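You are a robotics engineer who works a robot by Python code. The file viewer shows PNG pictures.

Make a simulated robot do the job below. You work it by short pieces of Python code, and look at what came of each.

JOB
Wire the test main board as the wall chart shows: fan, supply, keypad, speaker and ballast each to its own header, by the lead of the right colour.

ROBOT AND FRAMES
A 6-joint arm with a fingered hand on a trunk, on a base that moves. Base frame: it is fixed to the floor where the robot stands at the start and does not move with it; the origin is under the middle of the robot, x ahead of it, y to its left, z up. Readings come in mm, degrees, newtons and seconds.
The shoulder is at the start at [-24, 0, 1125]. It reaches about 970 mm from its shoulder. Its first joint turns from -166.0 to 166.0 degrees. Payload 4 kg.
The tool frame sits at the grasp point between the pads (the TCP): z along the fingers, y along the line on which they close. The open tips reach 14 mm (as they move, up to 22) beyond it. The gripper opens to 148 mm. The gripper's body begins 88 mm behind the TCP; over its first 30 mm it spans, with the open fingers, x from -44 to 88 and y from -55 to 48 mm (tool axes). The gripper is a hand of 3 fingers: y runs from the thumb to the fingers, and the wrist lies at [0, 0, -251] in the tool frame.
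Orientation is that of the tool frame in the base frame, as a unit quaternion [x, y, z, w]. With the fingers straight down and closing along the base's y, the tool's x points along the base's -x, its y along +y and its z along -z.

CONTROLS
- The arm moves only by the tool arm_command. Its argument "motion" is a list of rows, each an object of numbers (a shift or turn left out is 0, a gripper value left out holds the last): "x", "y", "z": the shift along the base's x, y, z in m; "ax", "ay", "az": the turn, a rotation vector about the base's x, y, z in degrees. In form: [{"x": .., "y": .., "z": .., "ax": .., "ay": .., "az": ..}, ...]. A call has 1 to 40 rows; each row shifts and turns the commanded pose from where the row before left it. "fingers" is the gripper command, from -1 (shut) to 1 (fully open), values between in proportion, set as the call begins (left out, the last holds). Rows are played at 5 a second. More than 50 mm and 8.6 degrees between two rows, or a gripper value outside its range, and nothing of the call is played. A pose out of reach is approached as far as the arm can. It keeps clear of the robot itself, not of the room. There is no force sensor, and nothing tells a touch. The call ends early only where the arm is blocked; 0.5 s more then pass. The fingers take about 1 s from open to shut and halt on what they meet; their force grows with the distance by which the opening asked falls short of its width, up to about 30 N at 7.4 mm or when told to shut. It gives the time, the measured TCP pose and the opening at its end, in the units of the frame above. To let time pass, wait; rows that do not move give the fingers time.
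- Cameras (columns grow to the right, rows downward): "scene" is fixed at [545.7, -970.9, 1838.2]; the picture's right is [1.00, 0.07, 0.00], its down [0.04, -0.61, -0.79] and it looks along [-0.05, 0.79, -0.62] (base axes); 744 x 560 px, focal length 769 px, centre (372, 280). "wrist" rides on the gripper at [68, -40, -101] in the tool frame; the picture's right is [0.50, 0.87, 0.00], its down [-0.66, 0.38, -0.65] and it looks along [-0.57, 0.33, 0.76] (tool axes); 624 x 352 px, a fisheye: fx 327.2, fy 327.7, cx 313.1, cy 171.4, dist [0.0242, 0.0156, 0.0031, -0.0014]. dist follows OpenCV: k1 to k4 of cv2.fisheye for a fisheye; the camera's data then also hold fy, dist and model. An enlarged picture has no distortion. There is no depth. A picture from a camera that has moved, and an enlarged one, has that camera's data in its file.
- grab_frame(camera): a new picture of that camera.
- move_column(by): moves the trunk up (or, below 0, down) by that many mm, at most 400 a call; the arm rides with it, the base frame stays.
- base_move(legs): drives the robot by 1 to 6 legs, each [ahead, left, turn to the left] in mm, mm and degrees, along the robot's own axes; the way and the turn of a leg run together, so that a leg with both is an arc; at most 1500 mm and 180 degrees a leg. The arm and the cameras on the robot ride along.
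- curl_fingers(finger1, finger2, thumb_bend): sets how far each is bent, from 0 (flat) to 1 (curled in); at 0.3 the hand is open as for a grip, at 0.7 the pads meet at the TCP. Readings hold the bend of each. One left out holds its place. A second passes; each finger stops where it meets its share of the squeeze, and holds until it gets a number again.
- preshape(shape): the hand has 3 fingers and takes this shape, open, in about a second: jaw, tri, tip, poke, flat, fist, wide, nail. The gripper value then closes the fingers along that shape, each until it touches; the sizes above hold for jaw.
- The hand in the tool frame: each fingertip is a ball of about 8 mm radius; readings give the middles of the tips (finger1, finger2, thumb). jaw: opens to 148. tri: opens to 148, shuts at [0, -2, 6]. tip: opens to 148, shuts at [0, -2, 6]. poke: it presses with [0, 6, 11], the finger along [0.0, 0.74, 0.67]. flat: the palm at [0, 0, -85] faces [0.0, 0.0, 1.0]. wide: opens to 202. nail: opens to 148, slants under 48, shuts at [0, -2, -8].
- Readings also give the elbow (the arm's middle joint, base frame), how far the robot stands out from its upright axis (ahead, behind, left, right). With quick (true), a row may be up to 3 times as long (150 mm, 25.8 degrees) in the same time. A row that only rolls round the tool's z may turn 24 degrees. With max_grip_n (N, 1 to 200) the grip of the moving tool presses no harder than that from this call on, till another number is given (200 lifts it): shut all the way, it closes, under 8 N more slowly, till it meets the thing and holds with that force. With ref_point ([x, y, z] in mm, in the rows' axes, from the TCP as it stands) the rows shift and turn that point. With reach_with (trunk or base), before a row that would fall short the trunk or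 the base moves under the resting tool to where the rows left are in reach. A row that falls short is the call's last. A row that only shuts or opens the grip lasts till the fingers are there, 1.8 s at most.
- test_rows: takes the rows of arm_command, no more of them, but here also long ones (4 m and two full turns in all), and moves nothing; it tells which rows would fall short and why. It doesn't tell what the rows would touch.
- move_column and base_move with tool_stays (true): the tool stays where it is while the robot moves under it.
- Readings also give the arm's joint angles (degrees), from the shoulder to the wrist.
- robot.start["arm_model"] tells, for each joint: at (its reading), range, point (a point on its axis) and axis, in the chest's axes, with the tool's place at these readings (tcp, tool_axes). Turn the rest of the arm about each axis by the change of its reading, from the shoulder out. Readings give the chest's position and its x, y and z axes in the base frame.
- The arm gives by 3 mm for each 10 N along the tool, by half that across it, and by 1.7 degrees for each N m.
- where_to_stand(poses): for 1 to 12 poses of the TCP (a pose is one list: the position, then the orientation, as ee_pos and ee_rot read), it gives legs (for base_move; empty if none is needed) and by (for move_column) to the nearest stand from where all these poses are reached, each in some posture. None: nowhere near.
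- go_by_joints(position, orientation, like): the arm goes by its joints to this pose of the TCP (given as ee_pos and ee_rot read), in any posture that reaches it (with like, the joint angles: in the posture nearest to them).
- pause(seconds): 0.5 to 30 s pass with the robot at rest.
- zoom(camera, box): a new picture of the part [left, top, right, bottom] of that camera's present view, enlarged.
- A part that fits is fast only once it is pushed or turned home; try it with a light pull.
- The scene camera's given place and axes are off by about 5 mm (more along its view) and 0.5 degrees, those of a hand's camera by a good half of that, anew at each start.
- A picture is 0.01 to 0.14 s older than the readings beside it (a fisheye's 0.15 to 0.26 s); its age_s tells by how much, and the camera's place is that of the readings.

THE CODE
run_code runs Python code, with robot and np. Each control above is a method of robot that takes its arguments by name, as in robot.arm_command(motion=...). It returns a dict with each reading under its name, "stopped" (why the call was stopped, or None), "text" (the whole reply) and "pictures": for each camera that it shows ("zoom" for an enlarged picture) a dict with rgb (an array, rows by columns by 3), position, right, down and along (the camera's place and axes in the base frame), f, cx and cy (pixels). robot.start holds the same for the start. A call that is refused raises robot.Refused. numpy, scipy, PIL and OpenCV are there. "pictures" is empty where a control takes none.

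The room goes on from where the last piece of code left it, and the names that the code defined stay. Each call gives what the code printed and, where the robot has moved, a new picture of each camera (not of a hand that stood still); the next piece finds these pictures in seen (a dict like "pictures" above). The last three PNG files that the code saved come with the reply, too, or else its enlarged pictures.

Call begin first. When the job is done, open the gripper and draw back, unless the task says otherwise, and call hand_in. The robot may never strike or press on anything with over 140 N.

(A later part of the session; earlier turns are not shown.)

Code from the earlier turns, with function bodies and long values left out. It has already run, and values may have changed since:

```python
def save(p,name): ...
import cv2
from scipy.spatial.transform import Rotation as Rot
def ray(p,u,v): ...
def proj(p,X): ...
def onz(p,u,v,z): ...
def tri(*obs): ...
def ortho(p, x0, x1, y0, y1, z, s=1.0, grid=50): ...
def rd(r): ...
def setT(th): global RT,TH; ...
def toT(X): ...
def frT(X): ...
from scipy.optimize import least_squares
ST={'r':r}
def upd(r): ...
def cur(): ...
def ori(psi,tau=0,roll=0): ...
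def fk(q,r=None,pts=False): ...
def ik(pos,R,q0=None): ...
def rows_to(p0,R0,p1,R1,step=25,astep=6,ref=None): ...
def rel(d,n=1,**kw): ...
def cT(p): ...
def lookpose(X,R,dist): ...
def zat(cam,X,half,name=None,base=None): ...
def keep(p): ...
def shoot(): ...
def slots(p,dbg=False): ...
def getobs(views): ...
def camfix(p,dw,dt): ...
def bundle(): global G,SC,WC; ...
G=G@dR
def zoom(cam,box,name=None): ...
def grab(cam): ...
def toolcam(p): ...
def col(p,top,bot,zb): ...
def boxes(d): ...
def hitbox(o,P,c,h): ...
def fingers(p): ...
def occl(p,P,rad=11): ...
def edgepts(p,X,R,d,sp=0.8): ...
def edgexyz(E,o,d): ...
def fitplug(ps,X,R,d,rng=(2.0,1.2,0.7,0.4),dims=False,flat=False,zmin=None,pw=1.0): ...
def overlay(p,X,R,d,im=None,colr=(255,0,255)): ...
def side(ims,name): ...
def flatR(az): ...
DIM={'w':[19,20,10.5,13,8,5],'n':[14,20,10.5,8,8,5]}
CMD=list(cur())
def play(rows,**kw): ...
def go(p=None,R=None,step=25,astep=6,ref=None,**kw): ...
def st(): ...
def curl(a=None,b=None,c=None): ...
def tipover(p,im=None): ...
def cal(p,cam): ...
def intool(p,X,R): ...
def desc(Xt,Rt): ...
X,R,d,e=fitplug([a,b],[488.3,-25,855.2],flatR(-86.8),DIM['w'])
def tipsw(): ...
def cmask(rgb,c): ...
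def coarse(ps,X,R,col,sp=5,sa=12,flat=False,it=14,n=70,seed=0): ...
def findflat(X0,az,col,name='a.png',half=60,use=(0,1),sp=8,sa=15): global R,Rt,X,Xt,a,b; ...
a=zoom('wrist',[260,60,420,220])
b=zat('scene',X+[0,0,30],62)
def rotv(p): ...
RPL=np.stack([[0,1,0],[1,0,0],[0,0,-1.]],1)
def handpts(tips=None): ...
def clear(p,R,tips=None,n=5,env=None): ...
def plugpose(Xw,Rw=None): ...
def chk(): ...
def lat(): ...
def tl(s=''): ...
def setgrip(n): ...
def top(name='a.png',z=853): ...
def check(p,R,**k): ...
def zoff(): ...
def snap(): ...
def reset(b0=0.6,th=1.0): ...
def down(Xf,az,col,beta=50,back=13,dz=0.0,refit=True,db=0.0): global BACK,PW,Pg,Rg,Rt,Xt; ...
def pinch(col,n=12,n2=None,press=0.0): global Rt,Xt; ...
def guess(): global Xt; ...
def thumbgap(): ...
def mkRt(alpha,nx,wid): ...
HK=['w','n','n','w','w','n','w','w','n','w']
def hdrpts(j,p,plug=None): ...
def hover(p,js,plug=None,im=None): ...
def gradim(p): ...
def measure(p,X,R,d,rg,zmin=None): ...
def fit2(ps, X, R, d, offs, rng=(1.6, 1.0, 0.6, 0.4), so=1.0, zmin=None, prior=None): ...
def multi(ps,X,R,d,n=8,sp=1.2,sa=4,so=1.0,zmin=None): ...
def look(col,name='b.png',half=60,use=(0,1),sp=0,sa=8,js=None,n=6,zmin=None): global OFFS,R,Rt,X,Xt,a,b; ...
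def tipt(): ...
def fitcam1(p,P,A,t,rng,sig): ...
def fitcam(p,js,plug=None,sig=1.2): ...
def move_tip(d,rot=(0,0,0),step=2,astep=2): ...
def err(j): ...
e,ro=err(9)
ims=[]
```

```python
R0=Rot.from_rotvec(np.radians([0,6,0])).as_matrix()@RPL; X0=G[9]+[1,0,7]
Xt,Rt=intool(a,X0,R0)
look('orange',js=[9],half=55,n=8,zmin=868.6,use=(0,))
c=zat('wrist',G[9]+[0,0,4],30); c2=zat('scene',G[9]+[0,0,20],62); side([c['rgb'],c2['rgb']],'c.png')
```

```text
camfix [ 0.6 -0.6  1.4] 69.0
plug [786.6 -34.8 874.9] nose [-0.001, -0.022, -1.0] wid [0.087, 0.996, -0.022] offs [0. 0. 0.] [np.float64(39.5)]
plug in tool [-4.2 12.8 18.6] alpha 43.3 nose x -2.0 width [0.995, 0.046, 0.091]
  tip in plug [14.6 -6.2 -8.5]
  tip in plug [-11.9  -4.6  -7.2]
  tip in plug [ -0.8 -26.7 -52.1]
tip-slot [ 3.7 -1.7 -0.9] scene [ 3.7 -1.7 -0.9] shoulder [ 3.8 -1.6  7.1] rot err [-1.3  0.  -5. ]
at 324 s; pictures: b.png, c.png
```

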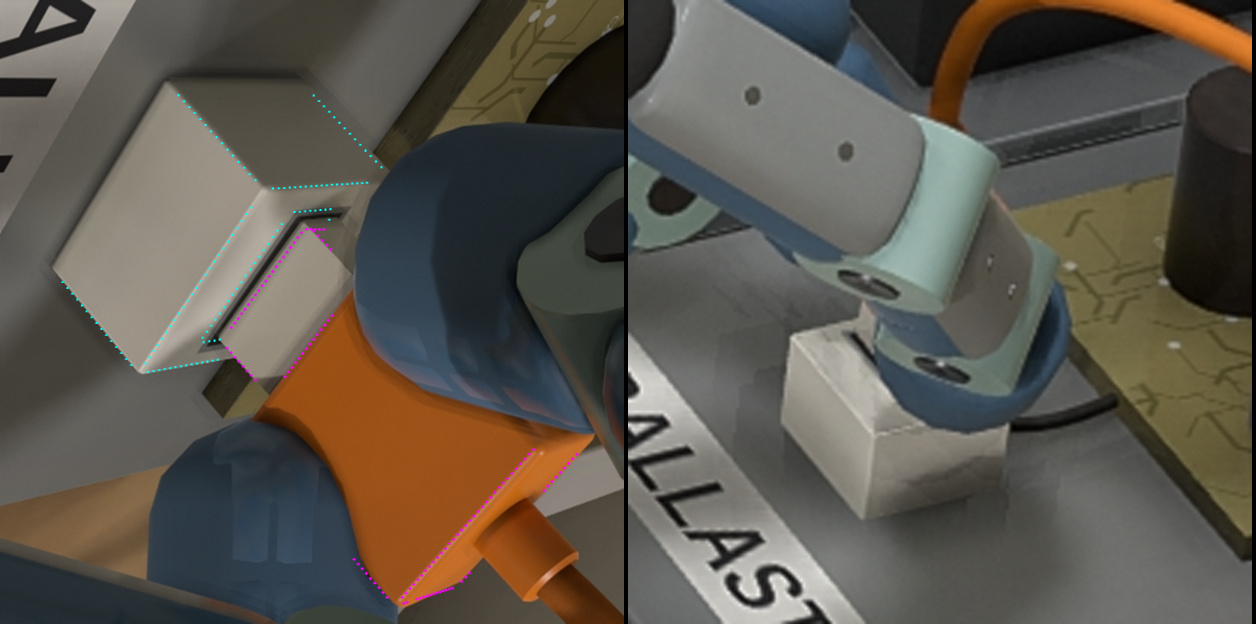

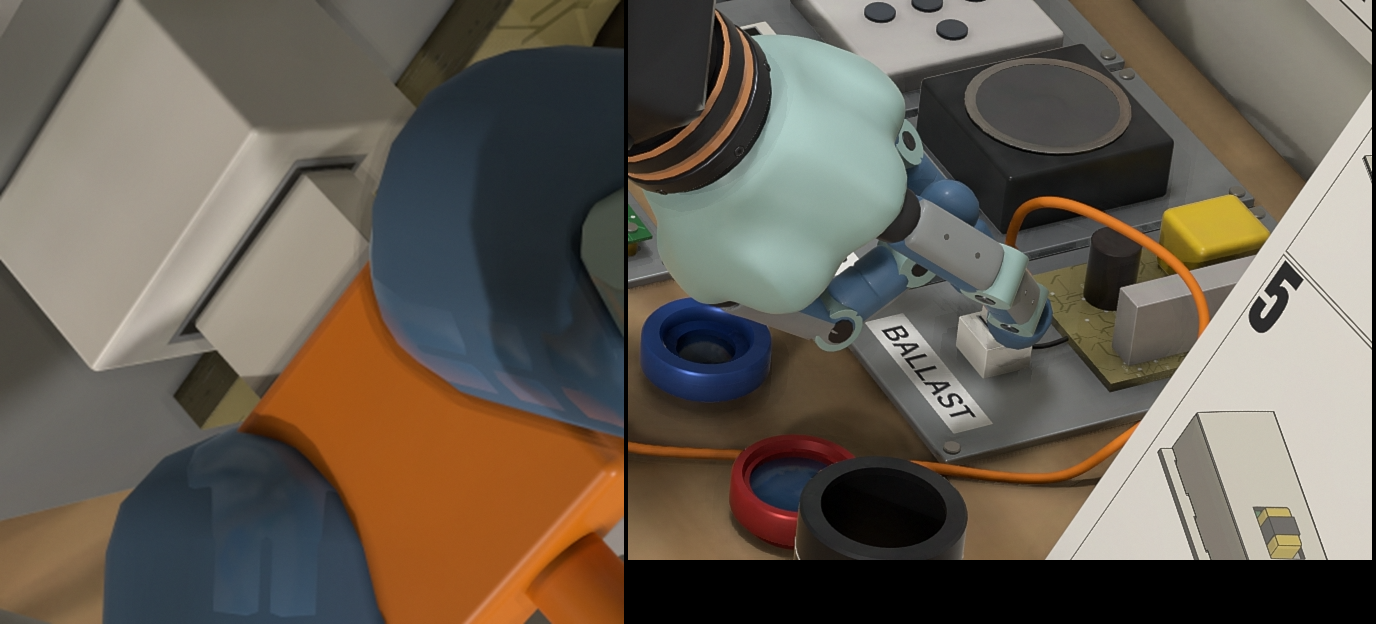

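```python
cc=dict(c); cc['position']=a['position']
def pnp(obs,X0,R0,tip=None):
    def f(v):
        X2=X0+v[:3]; R2=Rot.from_rotvec(np.radians(v[3:])).as_matrix()@R0; r_=[]
        for p,P,uv in obs:
            sc=p['f']/((X2-p['position'])@p['along']); r_+=list((proj(p,X2+R2@np.array(P))[0]-uv)/sc/0.2)
        if tip is not None: r_+=list((X2+R2[:,2]*7-tip)[:2]/0.7)
        return np.r_[r_,v[3:]/15,v[:3]/5]
    s=least_squares(f,np.zeros(6)); return X0+s.x[:3],Rot.from_rotvec(np.radians(s.x[3:])).as_matrix()@R0,s.fun.round(1)
for tip in (None,G[9]):
    X2,R2,e=pnp([(cc,[-9.3,-5,-0.2],(240,428)),(cc,[-6.5,-2.5,7],(197,325)),(cc,[6.5,-2.5,7],(308,173)),(a,[9.2,-5,-19.8],(545,451)),(a,[-9.2,-5,-19.8],(398,603))],X0,R0,tip)
    print(X2-G[9],np.degrees(Rot.from_matrix(R2@RPL.T).as_rotvec()),e); desc(*intool(a,X2,R2))
```

```text
[ 2.4 -0.1  7.1] [1.8 4.7 1. ] [-3.5  2.6  1.8 -1.9  0.9  0.1 -0.6 -0.1  1.5 -0.7  0.1 -0.1  0.1  0.3 -0.   0. ]
plug in tool [-2.7 11.8 17.7] alpha 47.9 nose x 1.0 width [1.0, 0.008, -0.019]
  tip in plug [14.1 -3.9 -7.4]
  tip in plug [-12.5  -5.1  -7.4]
  tip in plug [  3.3 -29.4 -49.7]
[1.5 0.5 7.5] [1.6 4.4 1.5] [-3.7  2.7  1.6 -2.   0.5 -0.4 -0.5  0.   1.7 -0.1  1.4  0.9  0.1 -0.1  0.1  0.1  0.1  0.1]
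plug in tool [-2.1 11.4 16.8] alpha 47.6 nose x 0.9 width [1.0, -0.0, -0.023]
  tip in plug [13.6 -2.8 -7.2]
  tip in plug [-13.   -4.2  -7.1]
  tip in plug [  2.8 -28.2 -49.6]
at 324 s; pictures: none, as the robot has not moved
```

```python
ims=[snap()]
for k in range(3):
    rel([0.3,0,1.5],2); tl(); upd(robot.pause(seconds=0.5)); ims.append(snap())
side(ims,'a.png')
```

```text
882.1 [ 1.1 -0.  -2.2] [[11.5, 14.1, 9.1], [-15.3, 13.8, 9.2], [-0.5, 29.0, -37.5]] zw [881.1 880.5] lat [-6.5, -4.3]
 883.6 [-0.8  0.1 -2.4] [[11.5, 14.1, 9.1], [-15.3, 13.8, 9.2], [-1.3, 28.3, -38.6]] zw [882.4 881.8] lat [-6.5, -4.3]
 885.1 [-0.5  1.1 -1.2] [[11.5, 14.1, 9.1], [-15.3, 13.8, 9.2], [-0.1, 29.1, -37.2]] zw [885.1 884.5] lat [-6.5, -4.3]
at 328 s; pictures: scene, wrist, a.png
```

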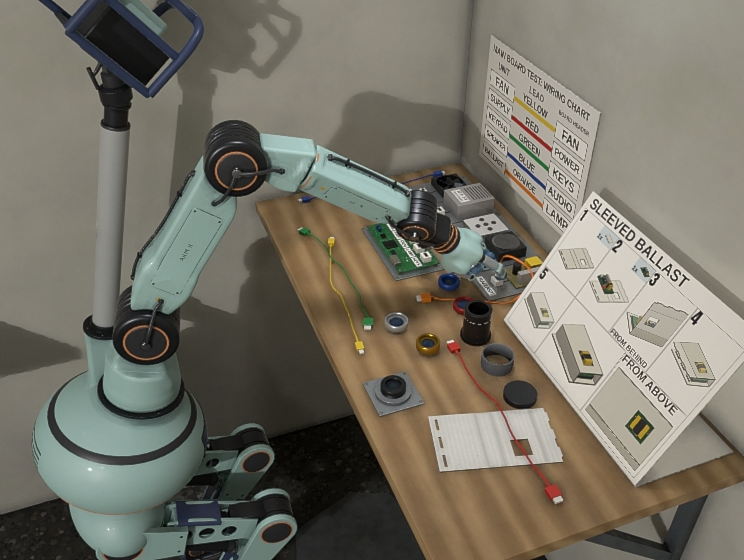

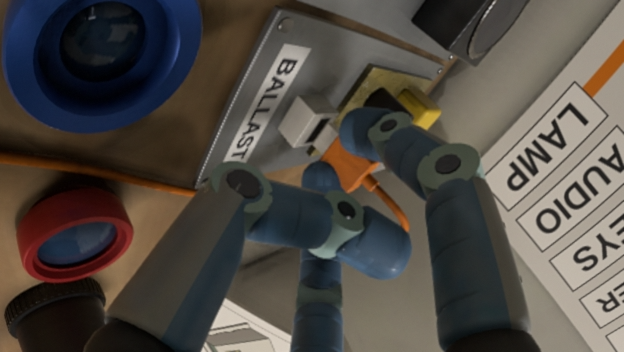

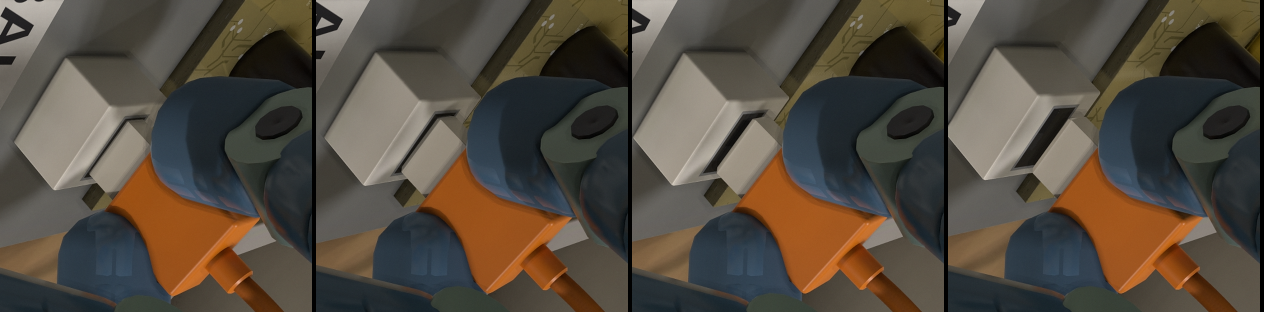

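```python
Xt,Rt=np.array([-2.4,11.6,17.2]),mkRt(49,0.9,[1,0,-0.02])
look('orange',js=[9],half=45,n=6)
X3,R3,d3,e=fitplug([a,b],X,R,DIM['w'],rng=(0.8,0.5,0.4),dims=True); print(d3.round(2).tolist(),X3-G[9],e)
c=zat('wrist',X+4*R[:,2],30); c['position']=a['position']; c['tool']=a['tool']
side([c['rgb'],overlay(c,X3,R3,d3)],'c.png')
```

```text
camfix [ 1.4 -0.3  0.5] 80.4
plug [784.  -32.2 878.4] nose [-0.17, 0.036, -0.985] wid [0.003, 0.999, 0.036] offs [ 0.1 -0.1  0. ] [np.float64(36.9), np.float64(5.8)]
plug in tool [-1.9 10.1 15.6] alpha 53.0 nose x 1.4 width [1.0, 0.024, -0.009]
  tip in plug [13.6 -2.9 -6.7]
  tip in plug [-13.2  -2.8  -7.1]
  tip in plug [  2.8 -30.8 -46.8]
tip-slot [-0.1  1.3  2.6] scene [-0.   1.2  2.7] shoulder [ 1.2  1.  10.5] rot err [ 2.1  9.8 -0. ]
[19.29, 20.3, 9.7, 13.04, 7.92, 4.92] [ 1.5  1.  10.3] (79, 0.018)
at 328 s; pictures: b.png, c.png
```

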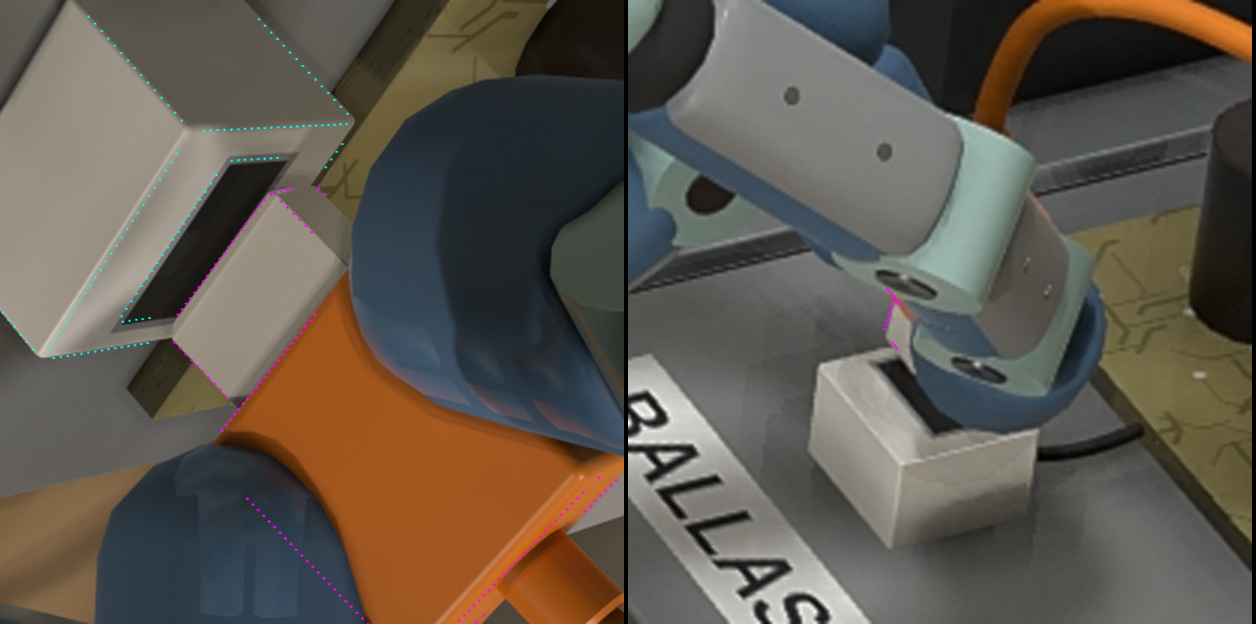

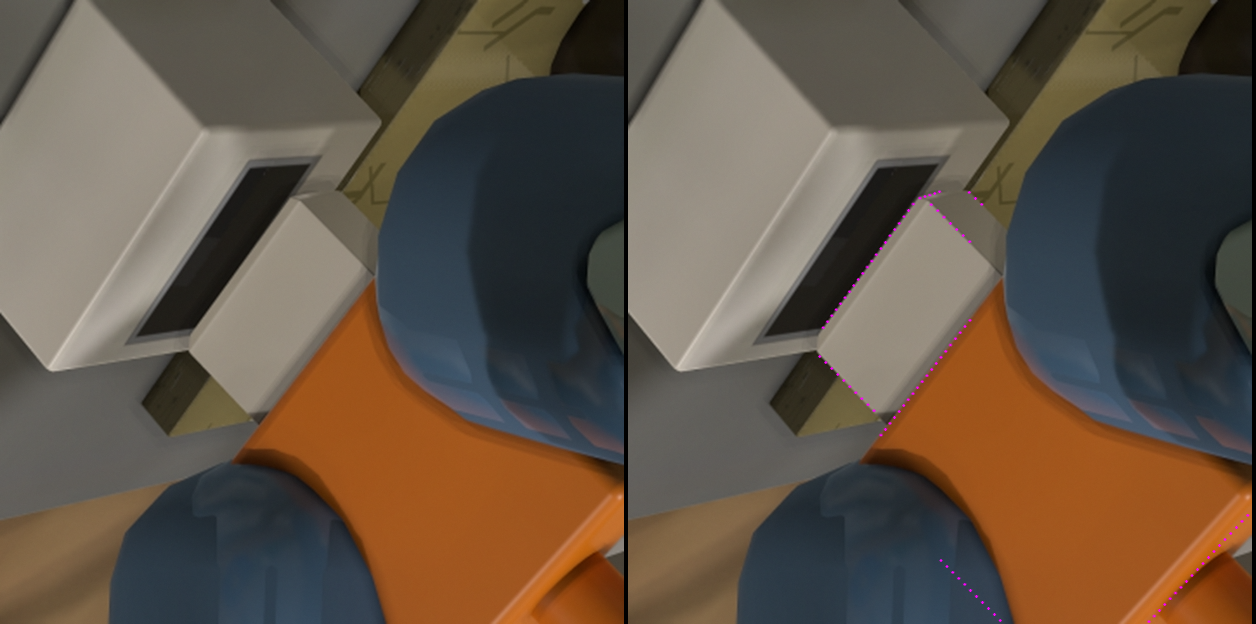

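```python
for dz in (0,0.4,0.8):
    print(dz,[ (onz(cc,u,v,G[9,2]+dz)-G[9])[:2] for u,v in [(197,325),(308,173),(352,169),(183,335),(297,168)]])
im=cv2.resize(cc['rgb'][130:430,150:450],None,fx=3,fy=3,interpolation=cv2.INTER_CUBIC); im=np.clip((im.astype(float)-40)*1.9,0,255).astype(np.uint8)
side([im],'a.png')
```

```text
0 [array([-0.5, -7.1]), array([-0. ,  6.1]), array([4.7, 6.1]), array([-1.3, -7.9]), array([-1.6,  6.6])]
0.4 [array([-1.3, -6.6]), array([-0.8,  6.5]), array([3.9, 6.5]), array([-2.1, -7.4]), array([-2.4,  7. ])]
0.8 [array([-2.1, -6.1]), array([-1.6,  6.9]), array([3. , 6.9]), array([-2.9, -6.9]), array([-3.2,  7.4])]
at 328 s; pictures: a.png
```

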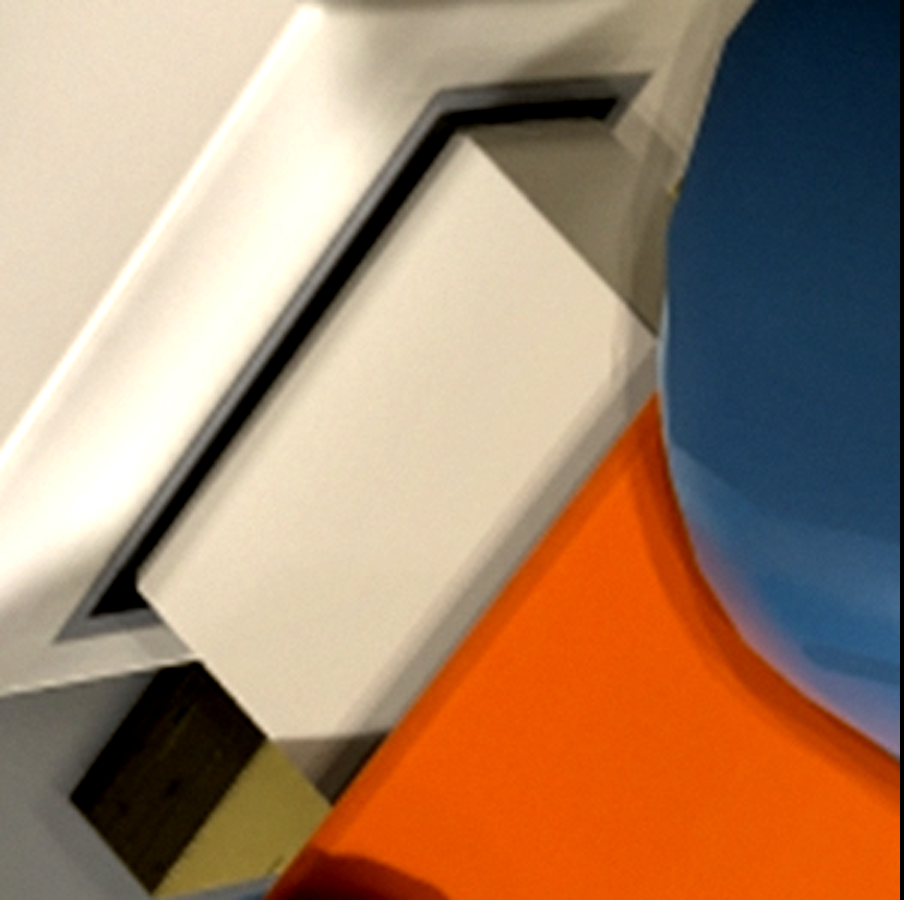

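```python
move_tip([-0.2,-1.2,-1.6],[-2,-3,0]); 
look('orange',js=[9],half=45,n=3)
ims=[snap()]
for k in range(4):
    rel([-0.2,0,-1.2],2); tl(); ims.append(snap())
side(ims,'a.png')
```

```text
camfix [2.7 1.4 0.9] 63.8
plug [784.1 -32.  877.7] nose [-0.117, -0.013, -0.993] wid [0.007, 1.0, -0.014] offs [-0.  0.  0.] [np.float64(36.7), np.float64(3.1)]
plug in tool [-1.4  9.9 15. ] alpha 52.8 nose x 0.5 width [1.0, 0.015, 0.005]
  tip in plug [13.  -2.3 -6.8]
  tip in plug [-13.8  -2.1  -6.8]
  tip in plug [  1.3 -30.  -46.9]
tip-slot [0.3 1.1 1.9] scene [0.3 1.1 1.9] shoulder [1.3 1.2 9.9] rot err [-0.8  6.7 -0.4]
 881.9 [-0.   0.1 -1.1] [[11.5, 14.1, 9.1], [-15.3, 13.8, 9.2], [0.3, 27.8, -37.5]] zw [881.9 882.2] lat [-6.5, -4.3]
 880.7 [-0.1  1.2 -0.6] [[11.5, 14.1, 9.1], [-15.3, 13.8, 9.2], [0.3, 27.8, -37.5]] zw [881.2 881.5] lat [-6.5, -4.3]
 879.5 [ 0.4  1.  -0.2] [[11.2, 15.5, 8.9], [-13.4, 13.8, 9.1], [0.3, 27.8, -37.5]] zw [881.6 880.7] lat [-7.8, -5.3]
 878.3 [ 0.3  0.5 -0.1] [[11.2, 15.5, 8.9], [-13.4, 13.8, 9.1], [0.3, 27.8, -37.5]] zw [880.5 879.6] lat [-7.8, -5.3]
at 331 s; pictures: scene, wrist, b.png, a.png
```

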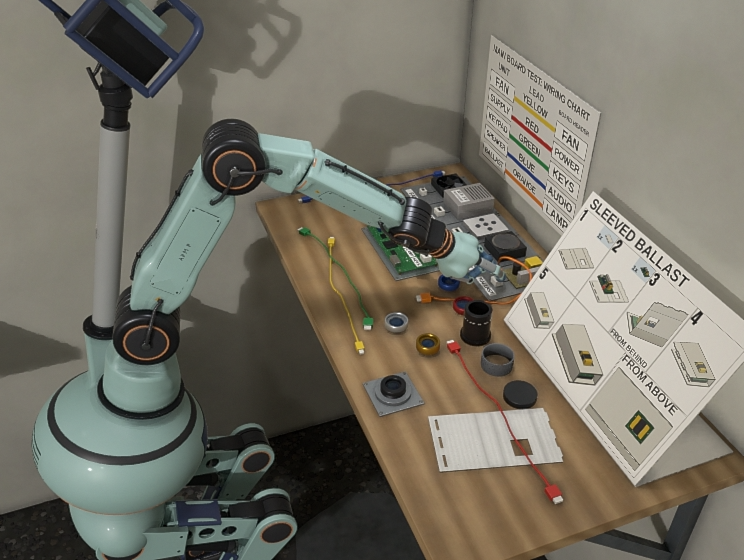

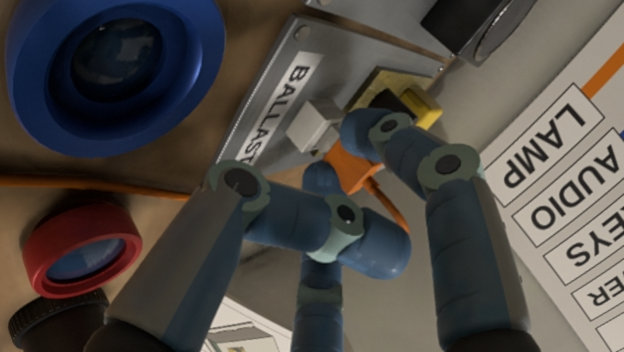

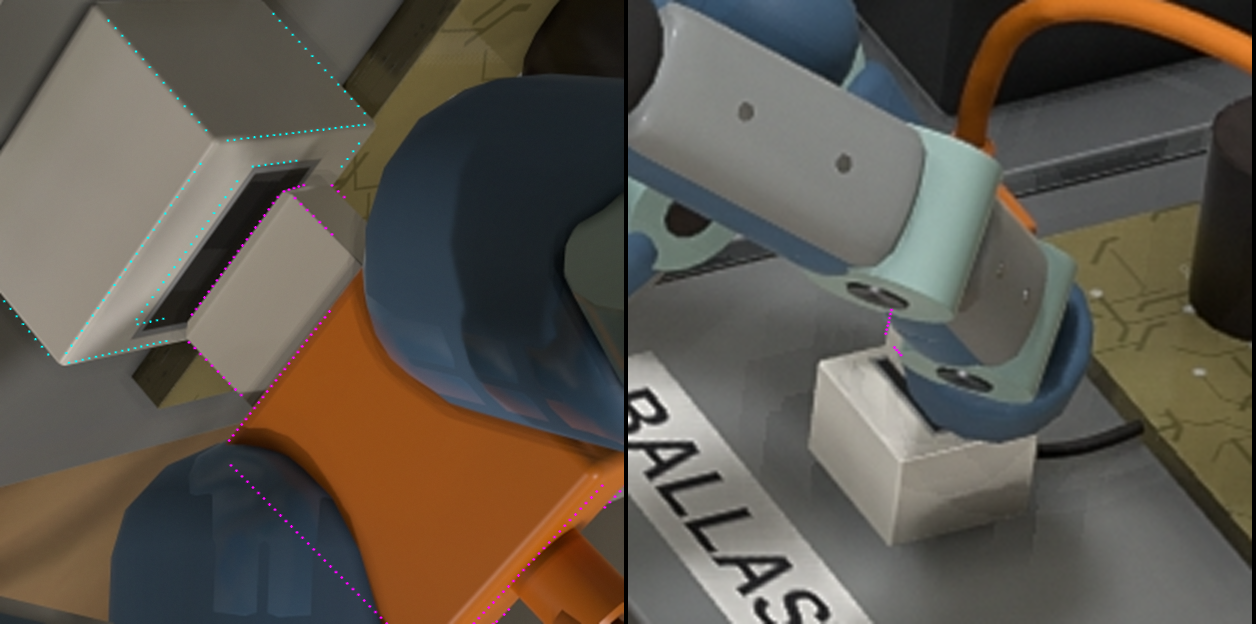

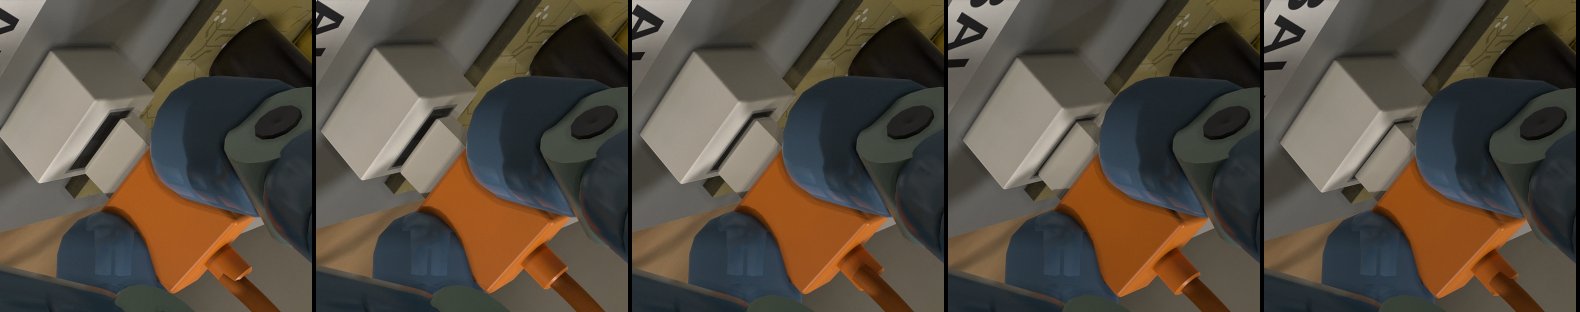

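```python
def close(): return zoom('wrist',[295,100,355,160])['rgb'][::3,::3].repeat(2,0).repeat(2,1)
ims=[close()]
for k in range(2):
    rel([-0.2,0,-1.2],2); upd(robot.pause(seconds=0.5)); tl(); ims.append(close())
side(ims,'a.png')
```

```text
877.1 [-0.7  1.3  0.3] [[11.2, 15.5, 8.9], [-13.4, 13.8, 9.1], [0.0, 29.1, -37.8]] zw [879.7 878.8] lat [-7.8, -5.3]
 875.9 [-0.6  1.9 -1.3] [[11.2, 15.5, 8.9], [-15.0, 14.1, 8.9], [-0.2, 27.9, -37.9]] zw [876.9 876.4] lat [-7.8, -4.7]
at 335 s; pictures: scene, wrist, a.png
```

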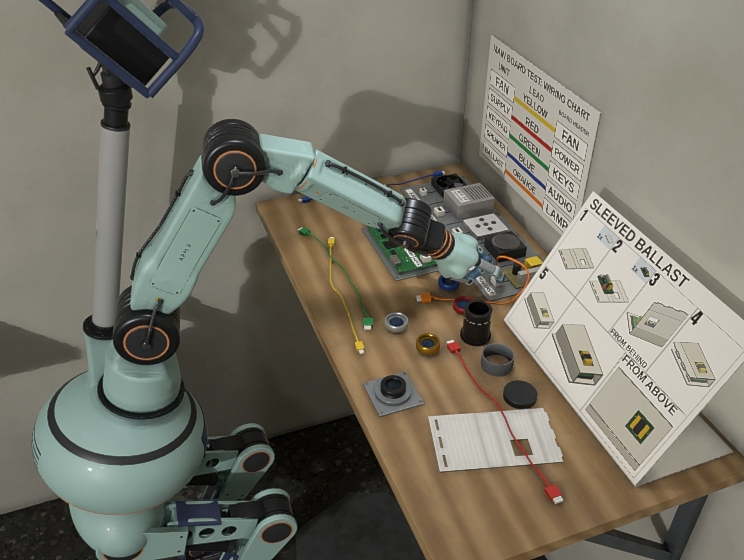

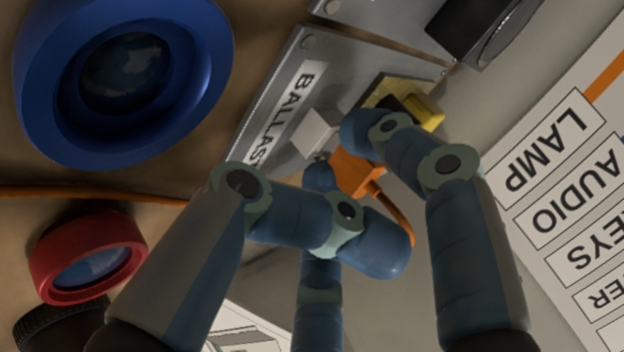

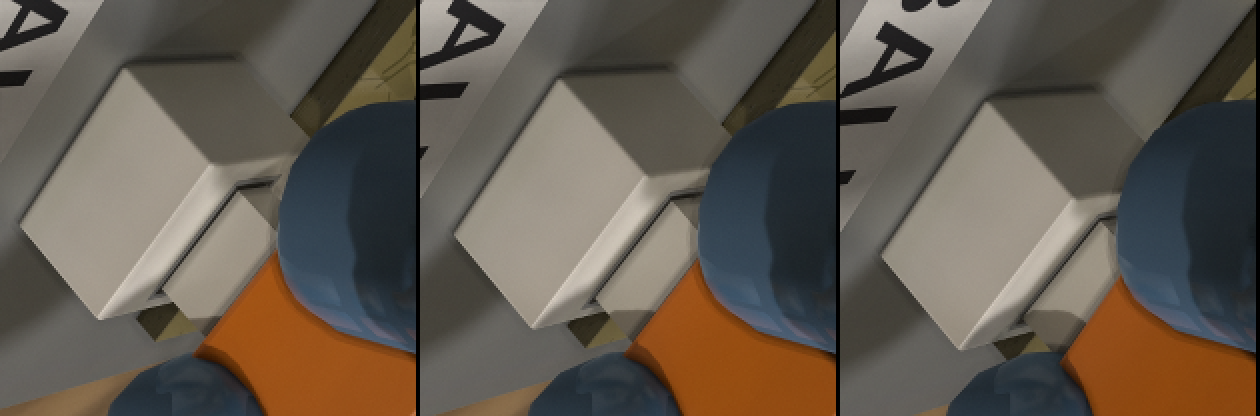

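```python
ims=[]
for k in range(3):
    rel([0.1,0,1.0],2); upd(robot.pause(seconds=0.5)); tl(); ims.append(close())
side(ims,'a.png')
```

```text
876.9 [-0.8  1.9 -2.1] [[11.2, 15.5, 8.9], [-15.0, 14.1, 8.9], [-0.2, 29.2, -38.7]] zw [877.1 876.6] lat [-7.8, -4.7]
 877.9 [-1.2  0.7 -1. ] [[11.3, 14.4, 8.3], [-15.0, 14.1, 8.9], [0.3, 27.9, -37.6]] zw [878.8 878.7] lat [-6.8, -4.7]
 878.9 [ 0.5  1.6 -2.1] [[11.3, 14.4, 8.3], [-15.0, 14.1, 8.9], [0.0, 29.4, -37.9]] zw [878.7 878.6] lat [-6.8, -4.7]
at 340 s; pictures: scene, wrist, a.png
```

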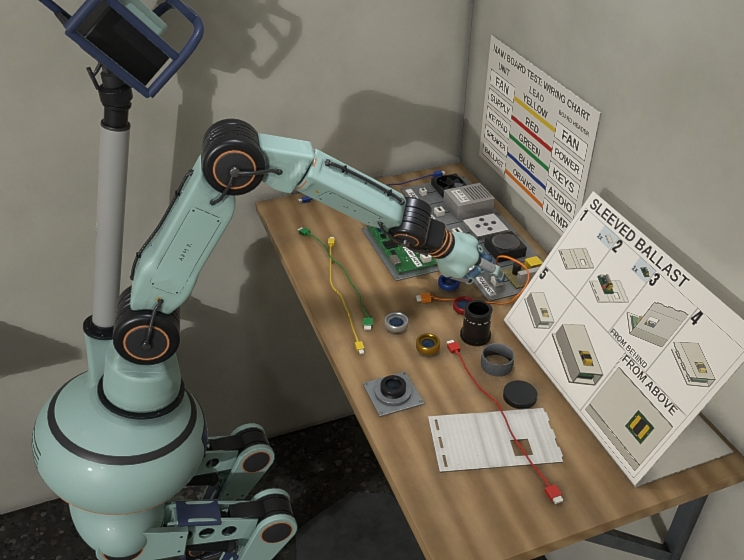

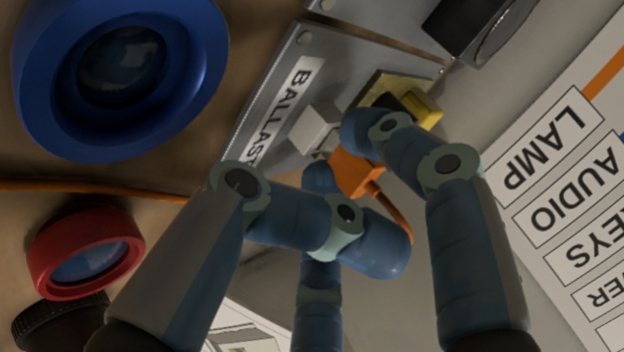

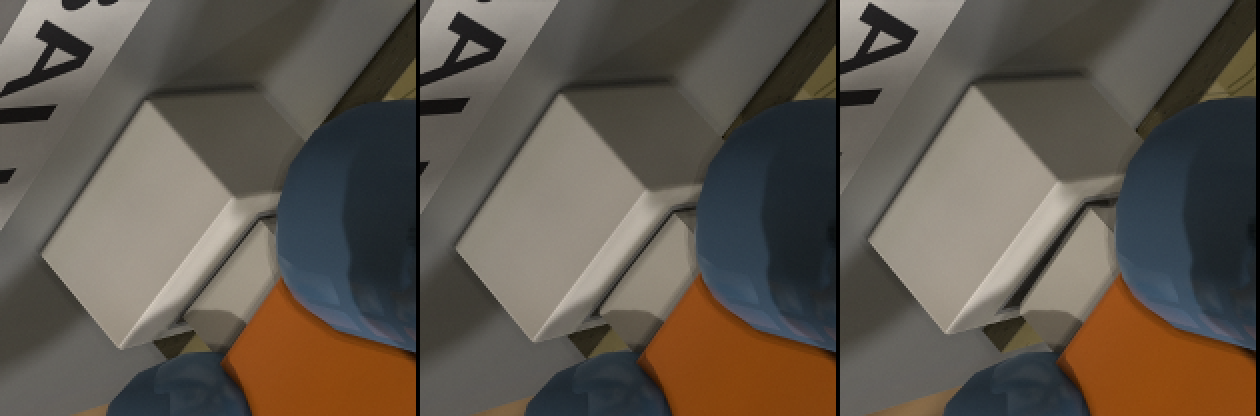

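```python
G0=G.copy()
def hdrpts(j,p,plug=None):
    W,D_,sw=(20,18,14.4) if HK[j]=='w' else (15,13,9.4); c=G[j]; o=p['position']-c; P=[];A=[]
    def seg(a_,b_,m=1.0):
        a_=np.array(a_,float);b_=np.array(b_,float);L=np.linalg.norm(b_-a_);u=(b_-a_)/L
        for s in np.arange(m,L-m+0.01,0.7): P.append(c+a_+u*s);A.append(u)
    for hx,hy,m,z in((D_/2-0.1,W/2-0.1,1.2,-0.45),(3.2,sw/2,0.6,0),(3.85,sw/2+0.68,0.6,0)):
        for s in(-1,1): seg([s*hx,-hy,z],[s*hx,hy,z],m); seg([-hx,s*hy,z],[hx,s*hy,z],m)
    for sx in(-1,1):
        for sy in(-1,1):
            if sx*o[0]>D_/2 or sy*o[1]>W/2: seg([sx*(D_/2-.1),sy*(W/2-.1),-0.5],[sx*(D_/2-.1),sy*(W/2-.1),-12])
    P=np.array(P);A=np.array(A); ok=~occl(p,P)
    if plug:
        X_,R_,d=plug
        for c_,h,_ in boxes(d): ok&=~hitbox((p['position']-X_)@R_,(P-X_)@R_,c_,h+0.5)
    return P[ok],A[ok]
DIM={'w':[19.2,20.2,10,13,8,5],'n':[14.2,20.2,10,8,8,5]}
rel([0,0,1.5],1)
for c_ in (0.92,0.88):
    curl(None,None,c_); tl(str(c_))
Rt=mkRt(55,0.5,[1,0.02,0]); t=np.array(ST['r']['fingertips'][:2]).mean(0); Xt=t+Rt@[0,2.5,3.5]
look('orange',js=[9],half=55,n=8)
```

```text
0.92 880.4 [ 0.7  0.9 -1.7] [[11.3, 14.4, 8.3], [-15.0, 14.1, 8.9], [-0.2, 23.1, -24.4]] zw [880.6 880.5] lat [-6.8, -4.7]
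0.88 880.4 [ 0.7  0.9 -1.7] [[11.3, 14.4, 8.3], [-15.0, 14.1, 8.9], [-0.5, 19.6, -17.9]] zw [880.6 880.5] lat [-6.8, -4.7]
camfix [1.3 0.4 0.7] 106.4
plug [783.9 -33.1 877.3] nose [-0.109, 0.041, -0.993] wid [-0.019, 0.999, 0.044] offs [-0.  0.  0.] [np.float64(25.6), np.float64(3.4)]
plug in tool [-2.7 13.  14.5] alpha 52.3 nose x 3.6 width [0.998, 0.038, -0.053]
  tip in plug [14.3 -3.8 -4. ]
  tip in plug [-12.   -3.9  -5. ]
  tip in plug [  4.1 -21.5 -24.8]
tip-slot [0.3 0.4 1.5] scene [0.2 0.4 1.5] shoulder [1.1 0.1 9.4] rot err [2.5 6.2 1.2]
at 342 s; pictures: scene, wrist, b.png
```

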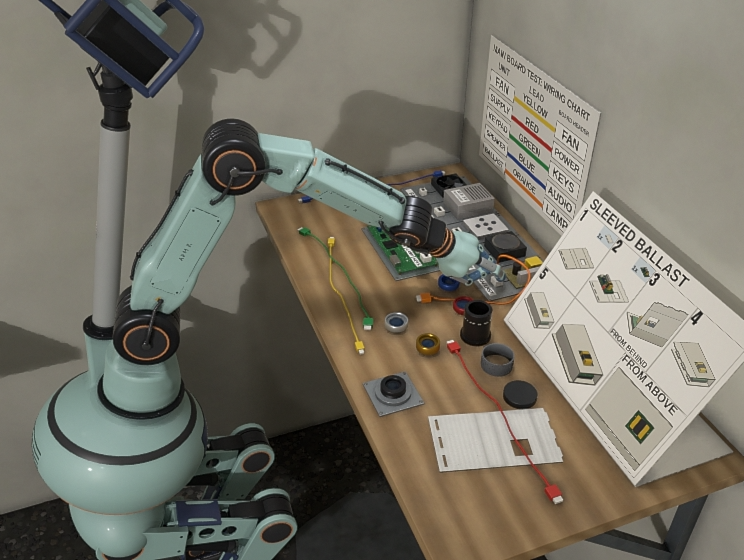

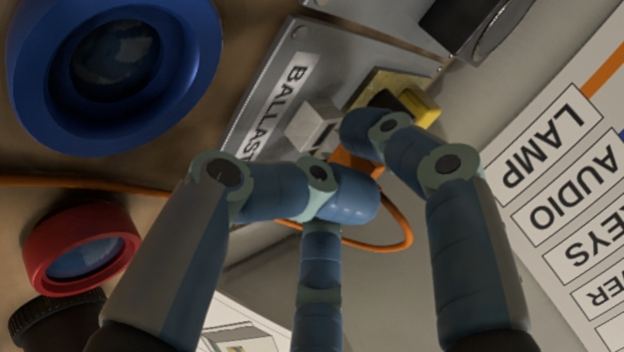

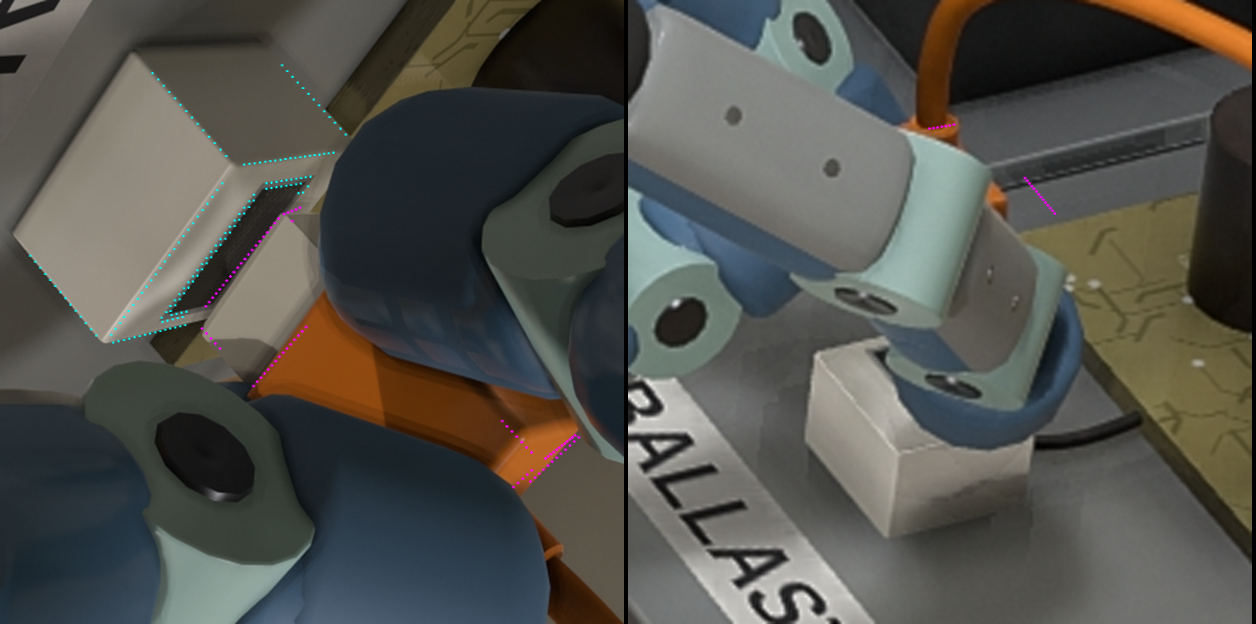

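```python
def cropcam(b,X):
    u,v=proj(b,X)[0].astype(int); u=np.clip(u,104,744-104); v=np.clip(v,104,560-104)
    bb=dict(b); bb.pop('gim',None); bb['rgb']=cv2.resize(b['rgb'][v-104:v+104,u-104:u+104],None,fx=3,fy=3,interpolation=cv2.INTER_CUBIC); bb['f']=b['f']*3; bb['cx']=(b['cx']-(u-104)+0.5)*3-0.5; bb['cy']=(b['cy']-(v-104)+0.5)*3-0.5
    return bb
def onL(p,u,v,L):
    o,d=ray(p,u,v); return o+d*(L-o[1])/d[1]
bb=cropcam(b,X)
print(onL(bb,303,127,-33.2)-G[9], onL(bb,378,197,-33.2-9.6)-G[9])
side([bb['rgb']],'a.png')
```

```text
[-3.7  0.  37.3] [ 1.2 -9.6 32.9]
at 342 s; pictures: a.png
```

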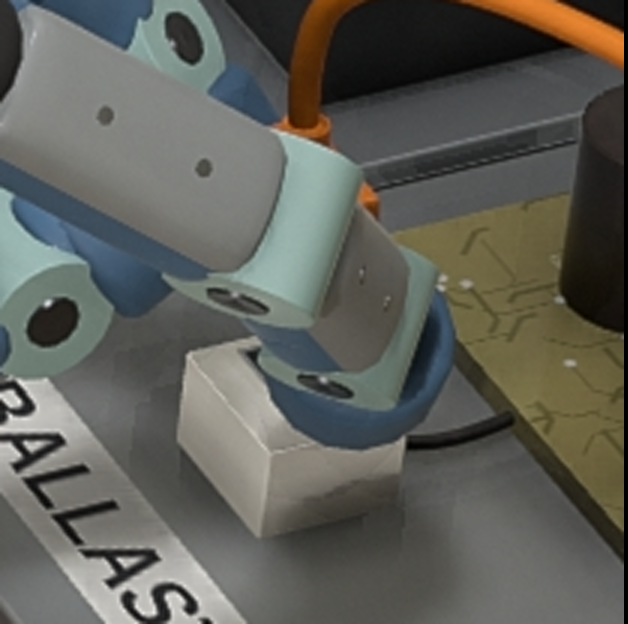

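```python
X2,R2,e=pnp([(a,[-6.5,-2.5,7.2],(203,330)),(a,[6.5,-2.5,7.2],(286,214)),(a,[-9.4,-4.8,-0.2],(249,396)),(bb,[0,0,-26.2],(303,127)),(bb,[-9.4,4.8,-20],(378,195))],X,R)
print(X2+8*R2[:,2]-G[9],np.degrees(Rot.from_matrix(R2@RPL.T).as_rotvec()),e); desc(*intool(a,X2,R2))
X3,R3,o3,e=fit2([a,b],X2,R2,DIM['w'],np.zeros(3),rng=(0.7,0.4),so=0.5); print(X3+8*R3[:,2]-G[9],np.degrees(Rot.from_matrix(R3@RPL.T).as_rotvec()),e); desc(*intool(a,X3,R3))
side([overlay(a,X3,R3,DIM['w']),overlay(bb,X3,R3,DIM['w'])],'a.png')
```

```text
[ 8.9 -5.  -0.4] [-19.9 -15.8 -17.6] [ 3.9  2.7  0.6 -4.2 -6.1  1.   2.2  0.5 -1.4 -2.1 -1.5 -1.5 -1.2  1.2 -0.4 -0.5]
plug in tool [-4.8 15.3 20.7] alpha 33.2 nose x -20.8 width [0.898, 0.045, 0.437]
  tip in plug [  9.  -10.5 -15. ]
  tip in plug [-14.4  -3.6  -5. ]
  tip in plug [-12.8 -14.6 -33.9]
[ 5.2 -3.4  0.4] [-20.5 -11.9 -30. ] [np.float64(14.5), np.float64(-2.2)]
plug in tool [-3.1 14.  18. ] alpha 39.9 nose x -21.5 width [0.808, 0.177, 0.562]
  tip in plug [  6.3 -10.4 -12.4]
  tip in plug [-14.7   1.8  -2.2]
  tip in plug [-17.1 -11.8 -29.9]
at 342 s; pictures: a.png
```

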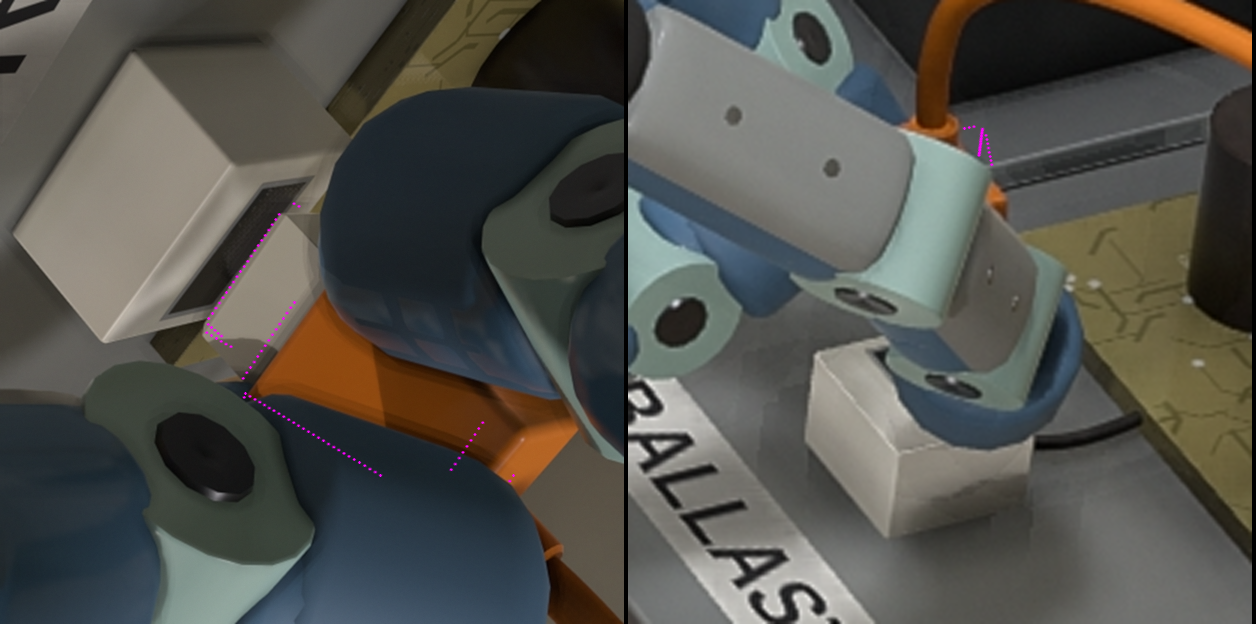

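```python
curl(None,None,0.96); upd(robot.pause(seconds=0.5)); tl()
X2,R2,e=pnp([(a,[-6.5,-2.5,7.2],(203,330)),(a,[9.3,-4.7,-19.9],(524,438)),(a,[-9.4,-4.8,-0.2],(249,396)),(bb,[0,0,-26.2],(303,127)),(bb,[-9.4,4.8,-20],(378,195))],X,R)
print(X2+8*R2[:,2]-G[9],np.degrees(Rot.from_matrix(R2@RPL.T).as_rotvec()),e); Xt,Rt=intool(a,X2,R2)
look('orange',js=[9],half=55,n=6)
side([a['rgb'],cropcam(b,X)['rgb']],'a.png')
```

```text
880.4 [ 0.7  0.9 -1.7] [[11.3, 14.4, 8.3], [-15.0, 14.1, 8.9], [0.6, 25.6, -31.5]] zw [880.6 880.5] lat [-6.8, -4.7]
[1.2 1.6 1.9] [-1.8 -5.9  1.9] [ 4.9 -5.2 -0.4 -1.  -7.2  5.5 -0.8 -3.   1.8  0.3 -0.3 -0.8  0.  -0.2  0.3  0.1]
camfix [1.2 0.5 0.8] 102.2
plug [784.  -30.2 877.2] nose [0.108, -0.068, -0.992] wid [0.06, 0.996, -0.062] offs [0. 0. 0.] [np.float64(37.1), 0]
plug in tool [ 0.2 13.1 14.7] alpha 39.9 nose x -2.8 width [0.997, 0.017, 0.077]
  tip in plug [10.6 -3.8 -6.3]
  tip in plug [-15.6  -2.   -4.3]
  tip in plug [ -3.  -19.9 -43.4]
tip-slot [2.1 2.5 1.4] scene [2.1 2.5 1.4] shoulder [1.2 3.  9.4] rot err [-3.7 -6.3 -3.2]
at 344 s; pictures: scene, wrist, b.png, a.png
```

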